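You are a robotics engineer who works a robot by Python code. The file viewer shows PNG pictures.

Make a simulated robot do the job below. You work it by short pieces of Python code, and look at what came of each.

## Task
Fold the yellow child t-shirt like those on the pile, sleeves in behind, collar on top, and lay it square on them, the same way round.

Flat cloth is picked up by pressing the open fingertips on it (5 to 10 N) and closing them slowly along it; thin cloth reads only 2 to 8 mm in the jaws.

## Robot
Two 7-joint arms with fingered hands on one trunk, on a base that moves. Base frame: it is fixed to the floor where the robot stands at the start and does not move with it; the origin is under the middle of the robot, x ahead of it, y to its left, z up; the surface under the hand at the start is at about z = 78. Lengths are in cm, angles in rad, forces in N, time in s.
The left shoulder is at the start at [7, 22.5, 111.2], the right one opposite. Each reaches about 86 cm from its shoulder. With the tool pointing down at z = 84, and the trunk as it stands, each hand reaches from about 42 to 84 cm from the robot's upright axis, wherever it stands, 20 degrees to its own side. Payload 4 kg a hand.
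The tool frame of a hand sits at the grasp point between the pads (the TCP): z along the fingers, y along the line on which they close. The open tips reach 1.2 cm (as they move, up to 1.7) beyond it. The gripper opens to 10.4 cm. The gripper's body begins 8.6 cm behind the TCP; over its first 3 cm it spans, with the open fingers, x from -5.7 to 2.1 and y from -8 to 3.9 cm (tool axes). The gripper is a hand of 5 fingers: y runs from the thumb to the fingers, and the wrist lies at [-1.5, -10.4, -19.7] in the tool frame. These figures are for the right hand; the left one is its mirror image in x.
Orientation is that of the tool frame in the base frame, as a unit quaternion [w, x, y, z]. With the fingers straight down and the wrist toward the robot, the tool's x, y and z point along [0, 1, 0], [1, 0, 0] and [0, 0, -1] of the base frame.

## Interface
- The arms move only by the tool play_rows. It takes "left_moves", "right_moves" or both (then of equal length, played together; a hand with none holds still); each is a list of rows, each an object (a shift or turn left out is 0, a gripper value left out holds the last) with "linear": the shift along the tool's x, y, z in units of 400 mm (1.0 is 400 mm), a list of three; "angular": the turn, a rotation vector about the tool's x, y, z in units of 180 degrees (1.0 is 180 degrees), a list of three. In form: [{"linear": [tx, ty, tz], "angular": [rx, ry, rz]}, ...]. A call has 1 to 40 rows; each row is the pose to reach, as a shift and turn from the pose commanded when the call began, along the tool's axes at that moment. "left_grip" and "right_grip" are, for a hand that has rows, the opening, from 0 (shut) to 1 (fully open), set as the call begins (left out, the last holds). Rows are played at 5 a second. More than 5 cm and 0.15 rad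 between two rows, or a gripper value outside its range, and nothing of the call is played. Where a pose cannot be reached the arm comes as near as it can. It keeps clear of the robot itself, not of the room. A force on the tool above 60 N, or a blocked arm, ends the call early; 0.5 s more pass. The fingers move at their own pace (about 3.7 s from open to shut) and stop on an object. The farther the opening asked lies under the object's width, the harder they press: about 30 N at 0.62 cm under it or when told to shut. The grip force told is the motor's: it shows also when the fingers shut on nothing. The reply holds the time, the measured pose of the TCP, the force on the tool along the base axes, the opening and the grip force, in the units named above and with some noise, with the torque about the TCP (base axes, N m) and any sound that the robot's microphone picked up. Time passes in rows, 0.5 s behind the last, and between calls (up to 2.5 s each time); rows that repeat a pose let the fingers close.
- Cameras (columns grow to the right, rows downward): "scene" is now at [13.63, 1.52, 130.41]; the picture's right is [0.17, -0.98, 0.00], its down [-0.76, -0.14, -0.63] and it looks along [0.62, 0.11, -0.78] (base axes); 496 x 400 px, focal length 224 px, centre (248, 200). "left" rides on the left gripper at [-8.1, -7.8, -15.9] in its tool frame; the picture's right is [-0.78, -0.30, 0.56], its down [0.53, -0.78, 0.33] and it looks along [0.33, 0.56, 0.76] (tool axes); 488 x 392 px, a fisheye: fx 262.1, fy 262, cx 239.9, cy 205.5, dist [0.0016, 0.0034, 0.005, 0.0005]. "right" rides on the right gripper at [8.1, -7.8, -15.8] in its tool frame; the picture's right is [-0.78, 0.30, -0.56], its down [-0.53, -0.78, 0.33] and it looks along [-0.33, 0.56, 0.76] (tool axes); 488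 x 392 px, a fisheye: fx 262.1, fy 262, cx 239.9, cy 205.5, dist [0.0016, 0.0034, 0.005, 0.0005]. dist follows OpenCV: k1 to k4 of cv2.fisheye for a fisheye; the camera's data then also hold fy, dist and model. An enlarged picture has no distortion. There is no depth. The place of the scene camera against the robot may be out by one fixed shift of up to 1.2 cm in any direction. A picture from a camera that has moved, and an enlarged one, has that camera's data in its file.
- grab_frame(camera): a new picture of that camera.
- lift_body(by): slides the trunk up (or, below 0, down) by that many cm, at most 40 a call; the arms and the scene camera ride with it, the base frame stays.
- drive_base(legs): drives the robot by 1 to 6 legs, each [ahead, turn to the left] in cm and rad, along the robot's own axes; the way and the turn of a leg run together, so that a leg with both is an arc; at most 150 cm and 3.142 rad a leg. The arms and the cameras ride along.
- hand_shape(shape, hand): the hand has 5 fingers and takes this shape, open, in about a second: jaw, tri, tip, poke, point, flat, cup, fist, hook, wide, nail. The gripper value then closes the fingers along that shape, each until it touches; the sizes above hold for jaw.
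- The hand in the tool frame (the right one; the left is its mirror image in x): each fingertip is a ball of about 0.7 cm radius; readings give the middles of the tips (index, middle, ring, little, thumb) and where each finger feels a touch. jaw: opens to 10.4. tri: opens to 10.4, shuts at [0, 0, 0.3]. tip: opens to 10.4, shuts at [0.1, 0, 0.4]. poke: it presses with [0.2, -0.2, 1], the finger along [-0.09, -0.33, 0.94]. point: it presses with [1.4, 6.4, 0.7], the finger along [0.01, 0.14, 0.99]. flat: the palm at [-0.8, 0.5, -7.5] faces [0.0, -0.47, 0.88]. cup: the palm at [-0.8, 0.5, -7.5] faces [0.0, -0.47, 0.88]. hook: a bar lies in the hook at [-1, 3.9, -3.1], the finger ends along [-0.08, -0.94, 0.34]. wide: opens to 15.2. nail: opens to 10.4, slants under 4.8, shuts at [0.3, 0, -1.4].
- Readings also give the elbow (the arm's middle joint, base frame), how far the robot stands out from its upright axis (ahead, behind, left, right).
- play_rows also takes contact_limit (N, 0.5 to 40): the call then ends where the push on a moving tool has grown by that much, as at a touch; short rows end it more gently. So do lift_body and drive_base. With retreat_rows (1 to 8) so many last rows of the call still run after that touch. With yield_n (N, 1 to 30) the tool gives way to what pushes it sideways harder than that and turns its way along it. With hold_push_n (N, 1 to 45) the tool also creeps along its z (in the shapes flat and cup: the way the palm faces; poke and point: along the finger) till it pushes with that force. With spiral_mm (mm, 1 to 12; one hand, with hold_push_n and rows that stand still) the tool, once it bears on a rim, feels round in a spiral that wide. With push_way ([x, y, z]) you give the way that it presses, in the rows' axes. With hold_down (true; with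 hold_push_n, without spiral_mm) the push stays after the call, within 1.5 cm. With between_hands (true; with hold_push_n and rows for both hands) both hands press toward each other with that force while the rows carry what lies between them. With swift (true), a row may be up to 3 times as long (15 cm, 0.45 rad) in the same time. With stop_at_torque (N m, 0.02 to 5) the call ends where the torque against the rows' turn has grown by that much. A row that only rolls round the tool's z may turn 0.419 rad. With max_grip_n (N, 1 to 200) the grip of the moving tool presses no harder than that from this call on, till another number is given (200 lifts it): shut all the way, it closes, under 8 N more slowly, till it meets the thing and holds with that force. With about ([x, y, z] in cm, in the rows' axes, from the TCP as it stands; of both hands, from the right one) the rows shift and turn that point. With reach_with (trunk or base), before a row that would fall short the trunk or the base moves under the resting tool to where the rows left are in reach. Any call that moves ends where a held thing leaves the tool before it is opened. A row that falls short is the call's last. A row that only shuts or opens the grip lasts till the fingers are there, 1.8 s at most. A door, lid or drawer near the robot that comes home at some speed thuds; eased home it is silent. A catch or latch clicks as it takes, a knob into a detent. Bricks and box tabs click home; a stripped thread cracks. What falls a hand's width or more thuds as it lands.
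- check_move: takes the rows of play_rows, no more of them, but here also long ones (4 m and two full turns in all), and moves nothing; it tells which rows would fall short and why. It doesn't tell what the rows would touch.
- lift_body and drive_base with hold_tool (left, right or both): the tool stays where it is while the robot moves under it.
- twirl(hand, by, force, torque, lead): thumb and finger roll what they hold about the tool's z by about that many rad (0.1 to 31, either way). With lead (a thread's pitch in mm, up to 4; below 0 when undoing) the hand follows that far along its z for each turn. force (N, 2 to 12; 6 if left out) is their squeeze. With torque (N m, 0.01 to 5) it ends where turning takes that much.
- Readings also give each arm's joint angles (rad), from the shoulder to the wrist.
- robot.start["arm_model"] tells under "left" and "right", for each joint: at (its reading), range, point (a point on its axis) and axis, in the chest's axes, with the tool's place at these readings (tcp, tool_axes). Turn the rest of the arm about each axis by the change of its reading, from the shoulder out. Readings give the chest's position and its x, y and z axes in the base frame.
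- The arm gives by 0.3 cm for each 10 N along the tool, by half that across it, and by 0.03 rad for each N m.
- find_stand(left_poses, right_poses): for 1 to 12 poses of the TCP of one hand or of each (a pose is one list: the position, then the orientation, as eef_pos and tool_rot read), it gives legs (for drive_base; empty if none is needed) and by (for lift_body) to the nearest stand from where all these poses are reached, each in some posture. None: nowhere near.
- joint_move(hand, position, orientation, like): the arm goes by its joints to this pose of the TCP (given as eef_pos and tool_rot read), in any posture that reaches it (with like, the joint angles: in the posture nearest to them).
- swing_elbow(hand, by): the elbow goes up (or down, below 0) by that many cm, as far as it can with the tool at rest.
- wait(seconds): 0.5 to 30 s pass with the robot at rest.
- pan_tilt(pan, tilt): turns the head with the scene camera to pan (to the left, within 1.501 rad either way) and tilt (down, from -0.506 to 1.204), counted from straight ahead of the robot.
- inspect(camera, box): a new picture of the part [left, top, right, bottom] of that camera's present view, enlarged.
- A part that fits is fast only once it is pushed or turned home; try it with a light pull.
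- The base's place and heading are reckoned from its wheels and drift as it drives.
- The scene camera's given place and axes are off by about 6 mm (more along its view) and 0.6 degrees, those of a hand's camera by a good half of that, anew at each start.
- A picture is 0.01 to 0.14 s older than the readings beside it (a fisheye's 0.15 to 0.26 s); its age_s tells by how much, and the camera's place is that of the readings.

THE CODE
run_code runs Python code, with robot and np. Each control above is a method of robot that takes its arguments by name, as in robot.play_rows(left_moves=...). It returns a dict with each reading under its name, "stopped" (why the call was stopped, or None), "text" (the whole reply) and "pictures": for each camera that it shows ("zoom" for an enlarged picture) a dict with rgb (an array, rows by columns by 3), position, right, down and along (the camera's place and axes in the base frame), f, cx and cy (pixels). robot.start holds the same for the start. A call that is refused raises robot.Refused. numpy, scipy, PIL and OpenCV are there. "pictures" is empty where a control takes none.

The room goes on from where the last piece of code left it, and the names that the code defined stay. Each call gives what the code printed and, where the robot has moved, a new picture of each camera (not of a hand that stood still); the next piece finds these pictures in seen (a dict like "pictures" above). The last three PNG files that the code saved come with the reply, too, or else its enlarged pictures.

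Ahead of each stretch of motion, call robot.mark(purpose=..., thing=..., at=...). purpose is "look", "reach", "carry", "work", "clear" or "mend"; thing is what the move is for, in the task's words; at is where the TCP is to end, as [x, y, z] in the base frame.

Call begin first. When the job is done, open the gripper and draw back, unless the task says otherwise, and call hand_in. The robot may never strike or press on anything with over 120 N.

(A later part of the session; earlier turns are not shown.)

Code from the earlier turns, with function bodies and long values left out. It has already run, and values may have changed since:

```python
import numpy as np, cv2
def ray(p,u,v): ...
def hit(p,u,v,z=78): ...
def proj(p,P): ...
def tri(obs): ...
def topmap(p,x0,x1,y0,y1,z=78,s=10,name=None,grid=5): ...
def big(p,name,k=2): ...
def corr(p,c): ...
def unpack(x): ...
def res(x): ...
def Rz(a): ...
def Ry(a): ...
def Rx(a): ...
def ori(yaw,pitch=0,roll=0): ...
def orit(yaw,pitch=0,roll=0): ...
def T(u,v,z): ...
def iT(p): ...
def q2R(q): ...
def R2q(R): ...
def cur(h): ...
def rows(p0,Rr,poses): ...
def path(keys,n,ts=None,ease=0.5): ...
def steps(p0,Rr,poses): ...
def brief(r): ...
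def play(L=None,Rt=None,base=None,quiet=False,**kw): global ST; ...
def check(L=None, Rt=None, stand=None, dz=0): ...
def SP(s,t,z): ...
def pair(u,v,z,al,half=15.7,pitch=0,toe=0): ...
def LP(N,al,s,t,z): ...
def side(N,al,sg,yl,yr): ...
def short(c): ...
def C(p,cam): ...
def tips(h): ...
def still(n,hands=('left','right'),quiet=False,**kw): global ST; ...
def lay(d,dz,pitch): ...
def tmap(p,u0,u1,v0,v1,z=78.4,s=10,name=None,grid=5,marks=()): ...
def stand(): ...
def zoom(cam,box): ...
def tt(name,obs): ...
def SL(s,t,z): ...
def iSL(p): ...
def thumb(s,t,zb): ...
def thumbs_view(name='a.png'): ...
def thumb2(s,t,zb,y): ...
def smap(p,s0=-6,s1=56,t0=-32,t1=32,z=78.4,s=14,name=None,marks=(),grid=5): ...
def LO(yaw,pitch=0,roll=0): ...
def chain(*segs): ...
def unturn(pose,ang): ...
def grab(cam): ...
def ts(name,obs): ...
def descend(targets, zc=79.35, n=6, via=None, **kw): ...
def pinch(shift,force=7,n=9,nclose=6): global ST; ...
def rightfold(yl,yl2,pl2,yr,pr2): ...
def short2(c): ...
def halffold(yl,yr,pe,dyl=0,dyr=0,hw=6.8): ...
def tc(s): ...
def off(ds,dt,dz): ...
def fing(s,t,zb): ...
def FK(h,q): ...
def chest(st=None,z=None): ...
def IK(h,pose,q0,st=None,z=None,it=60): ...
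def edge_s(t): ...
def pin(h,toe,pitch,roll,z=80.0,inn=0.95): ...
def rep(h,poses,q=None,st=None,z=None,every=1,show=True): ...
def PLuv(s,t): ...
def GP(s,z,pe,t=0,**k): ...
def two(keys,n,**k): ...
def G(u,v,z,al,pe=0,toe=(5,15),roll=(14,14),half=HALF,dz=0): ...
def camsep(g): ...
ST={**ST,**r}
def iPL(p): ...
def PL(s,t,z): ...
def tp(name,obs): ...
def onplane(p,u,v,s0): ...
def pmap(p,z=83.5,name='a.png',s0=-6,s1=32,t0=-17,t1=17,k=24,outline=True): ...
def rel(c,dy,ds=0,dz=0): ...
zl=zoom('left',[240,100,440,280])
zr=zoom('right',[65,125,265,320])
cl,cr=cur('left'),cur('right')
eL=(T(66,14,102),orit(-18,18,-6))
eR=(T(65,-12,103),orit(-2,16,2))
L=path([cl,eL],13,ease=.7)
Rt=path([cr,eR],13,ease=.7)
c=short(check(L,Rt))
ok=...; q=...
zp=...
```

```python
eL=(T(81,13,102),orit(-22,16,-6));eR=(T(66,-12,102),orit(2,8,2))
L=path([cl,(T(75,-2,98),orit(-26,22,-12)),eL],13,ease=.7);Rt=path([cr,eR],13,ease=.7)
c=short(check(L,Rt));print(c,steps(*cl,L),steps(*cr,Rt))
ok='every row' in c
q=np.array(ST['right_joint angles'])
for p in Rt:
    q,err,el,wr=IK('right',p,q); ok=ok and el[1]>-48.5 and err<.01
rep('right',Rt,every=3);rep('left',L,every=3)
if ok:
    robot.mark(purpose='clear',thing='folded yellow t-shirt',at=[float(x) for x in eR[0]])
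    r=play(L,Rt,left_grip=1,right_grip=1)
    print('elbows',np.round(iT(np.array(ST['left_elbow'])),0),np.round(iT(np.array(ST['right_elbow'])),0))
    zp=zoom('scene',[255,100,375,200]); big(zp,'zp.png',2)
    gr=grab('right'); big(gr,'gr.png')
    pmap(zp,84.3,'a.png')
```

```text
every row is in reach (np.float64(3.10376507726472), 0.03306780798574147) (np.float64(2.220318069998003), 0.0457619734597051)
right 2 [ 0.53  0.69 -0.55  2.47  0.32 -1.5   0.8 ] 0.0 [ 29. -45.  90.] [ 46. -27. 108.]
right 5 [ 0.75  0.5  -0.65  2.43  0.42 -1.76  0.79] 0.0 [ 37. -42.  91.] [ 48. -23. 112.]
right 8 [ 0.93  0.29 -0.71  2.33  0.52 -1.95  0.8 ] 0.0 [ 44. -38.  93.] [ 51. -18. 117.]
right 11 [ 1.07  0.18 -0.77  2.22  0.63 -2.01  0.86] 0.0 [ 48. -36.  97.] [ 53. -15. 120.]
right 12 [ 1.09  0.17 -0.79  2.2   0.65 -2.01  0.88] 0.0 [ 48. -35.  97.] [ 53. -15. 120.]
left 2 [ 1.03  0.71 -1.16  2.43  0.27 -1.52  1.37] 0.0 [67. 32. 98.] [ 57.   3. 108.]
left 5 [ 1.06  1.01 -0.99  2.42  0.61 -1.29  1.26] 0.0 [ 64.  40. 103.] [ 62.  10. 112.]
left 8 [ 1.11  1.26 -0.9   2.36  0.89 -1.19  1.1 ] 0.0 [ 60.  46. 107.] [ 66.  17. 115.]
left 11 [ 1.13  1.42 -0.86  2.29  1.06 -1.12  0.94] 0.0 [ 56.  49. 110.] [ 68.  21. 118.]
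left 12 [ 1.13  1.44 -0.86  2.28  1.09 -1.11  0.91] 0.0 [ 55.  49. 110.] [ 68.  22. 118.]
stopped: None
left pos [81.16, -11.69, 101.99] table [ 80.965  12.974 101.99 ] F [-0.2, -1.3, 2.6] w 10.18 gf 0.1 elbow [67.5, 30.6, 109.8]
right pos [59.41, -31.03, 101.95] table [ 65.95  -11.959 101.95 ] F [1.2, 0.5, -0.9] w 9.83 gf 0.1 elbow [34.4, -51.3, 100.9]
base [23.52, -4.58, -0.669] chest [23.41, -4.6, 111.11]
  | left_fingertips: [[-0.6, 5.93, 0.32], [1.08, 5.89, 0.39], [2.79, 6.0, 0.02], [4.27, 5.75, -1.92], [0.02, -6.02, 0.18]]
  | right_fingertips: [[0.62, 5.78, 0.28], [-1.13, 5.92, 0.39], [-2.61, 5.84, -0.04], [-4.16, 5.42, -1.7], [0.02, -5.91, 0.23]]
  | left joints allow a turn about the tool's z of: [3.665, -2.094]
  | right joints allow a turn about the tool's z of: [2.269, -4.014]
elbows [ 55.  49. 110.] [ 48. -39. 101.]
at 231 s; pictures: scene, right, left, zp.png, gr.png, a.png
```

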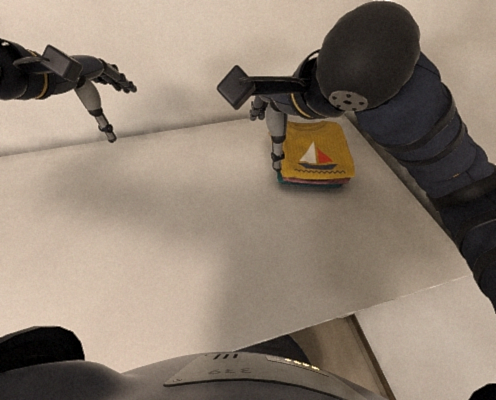

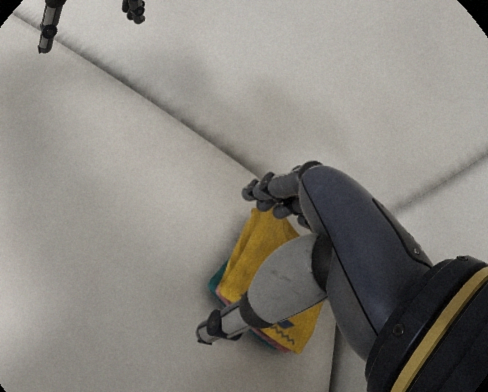

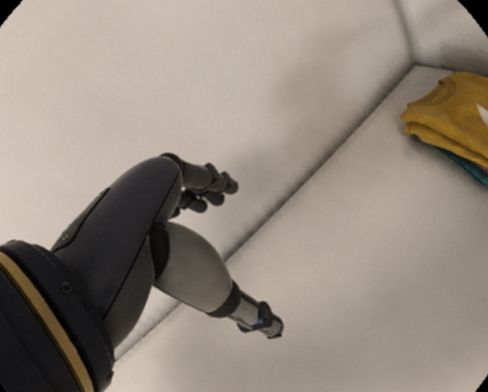

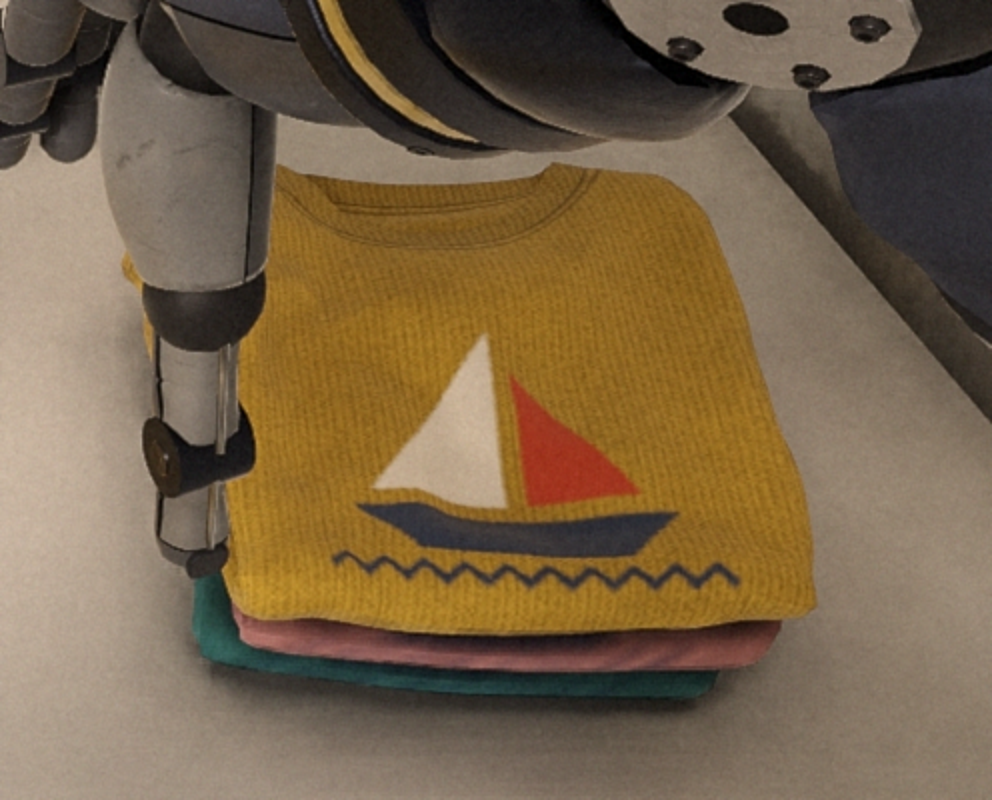

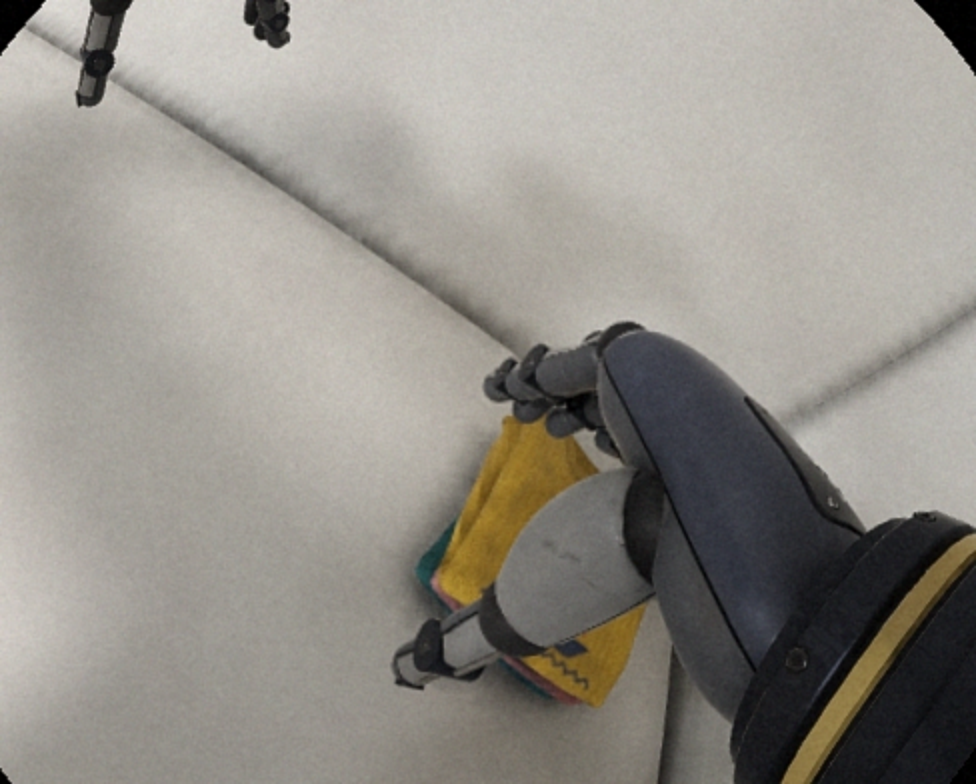

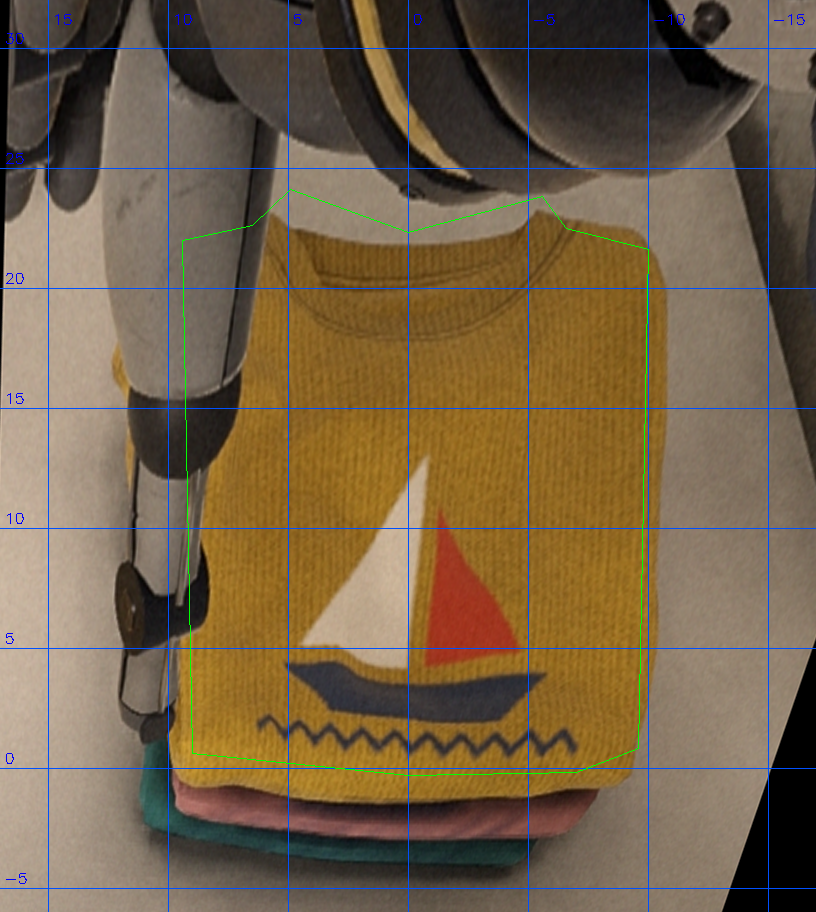

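```python
zl=zoom('left',[385,50,488,200]); big(zl,'zl.png',2)
for h in ('left','right'): print(h,np.round(iPL(cur(h)[0]),1))
```

```text
left [  0.8  43.8 102. ]
right [ -7.5  15.9 101.9]
at 231 s; pictures: zl.png
```

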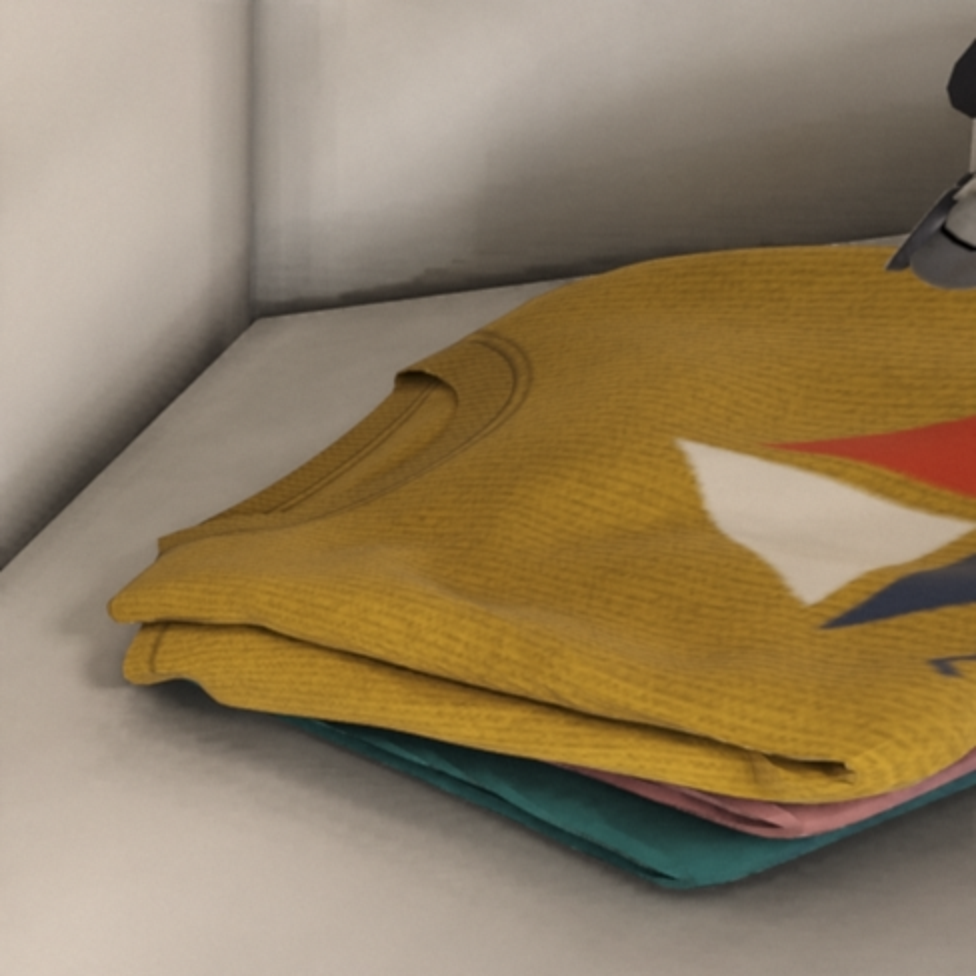

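Request:
hand_in()

```text
Handed in.
```

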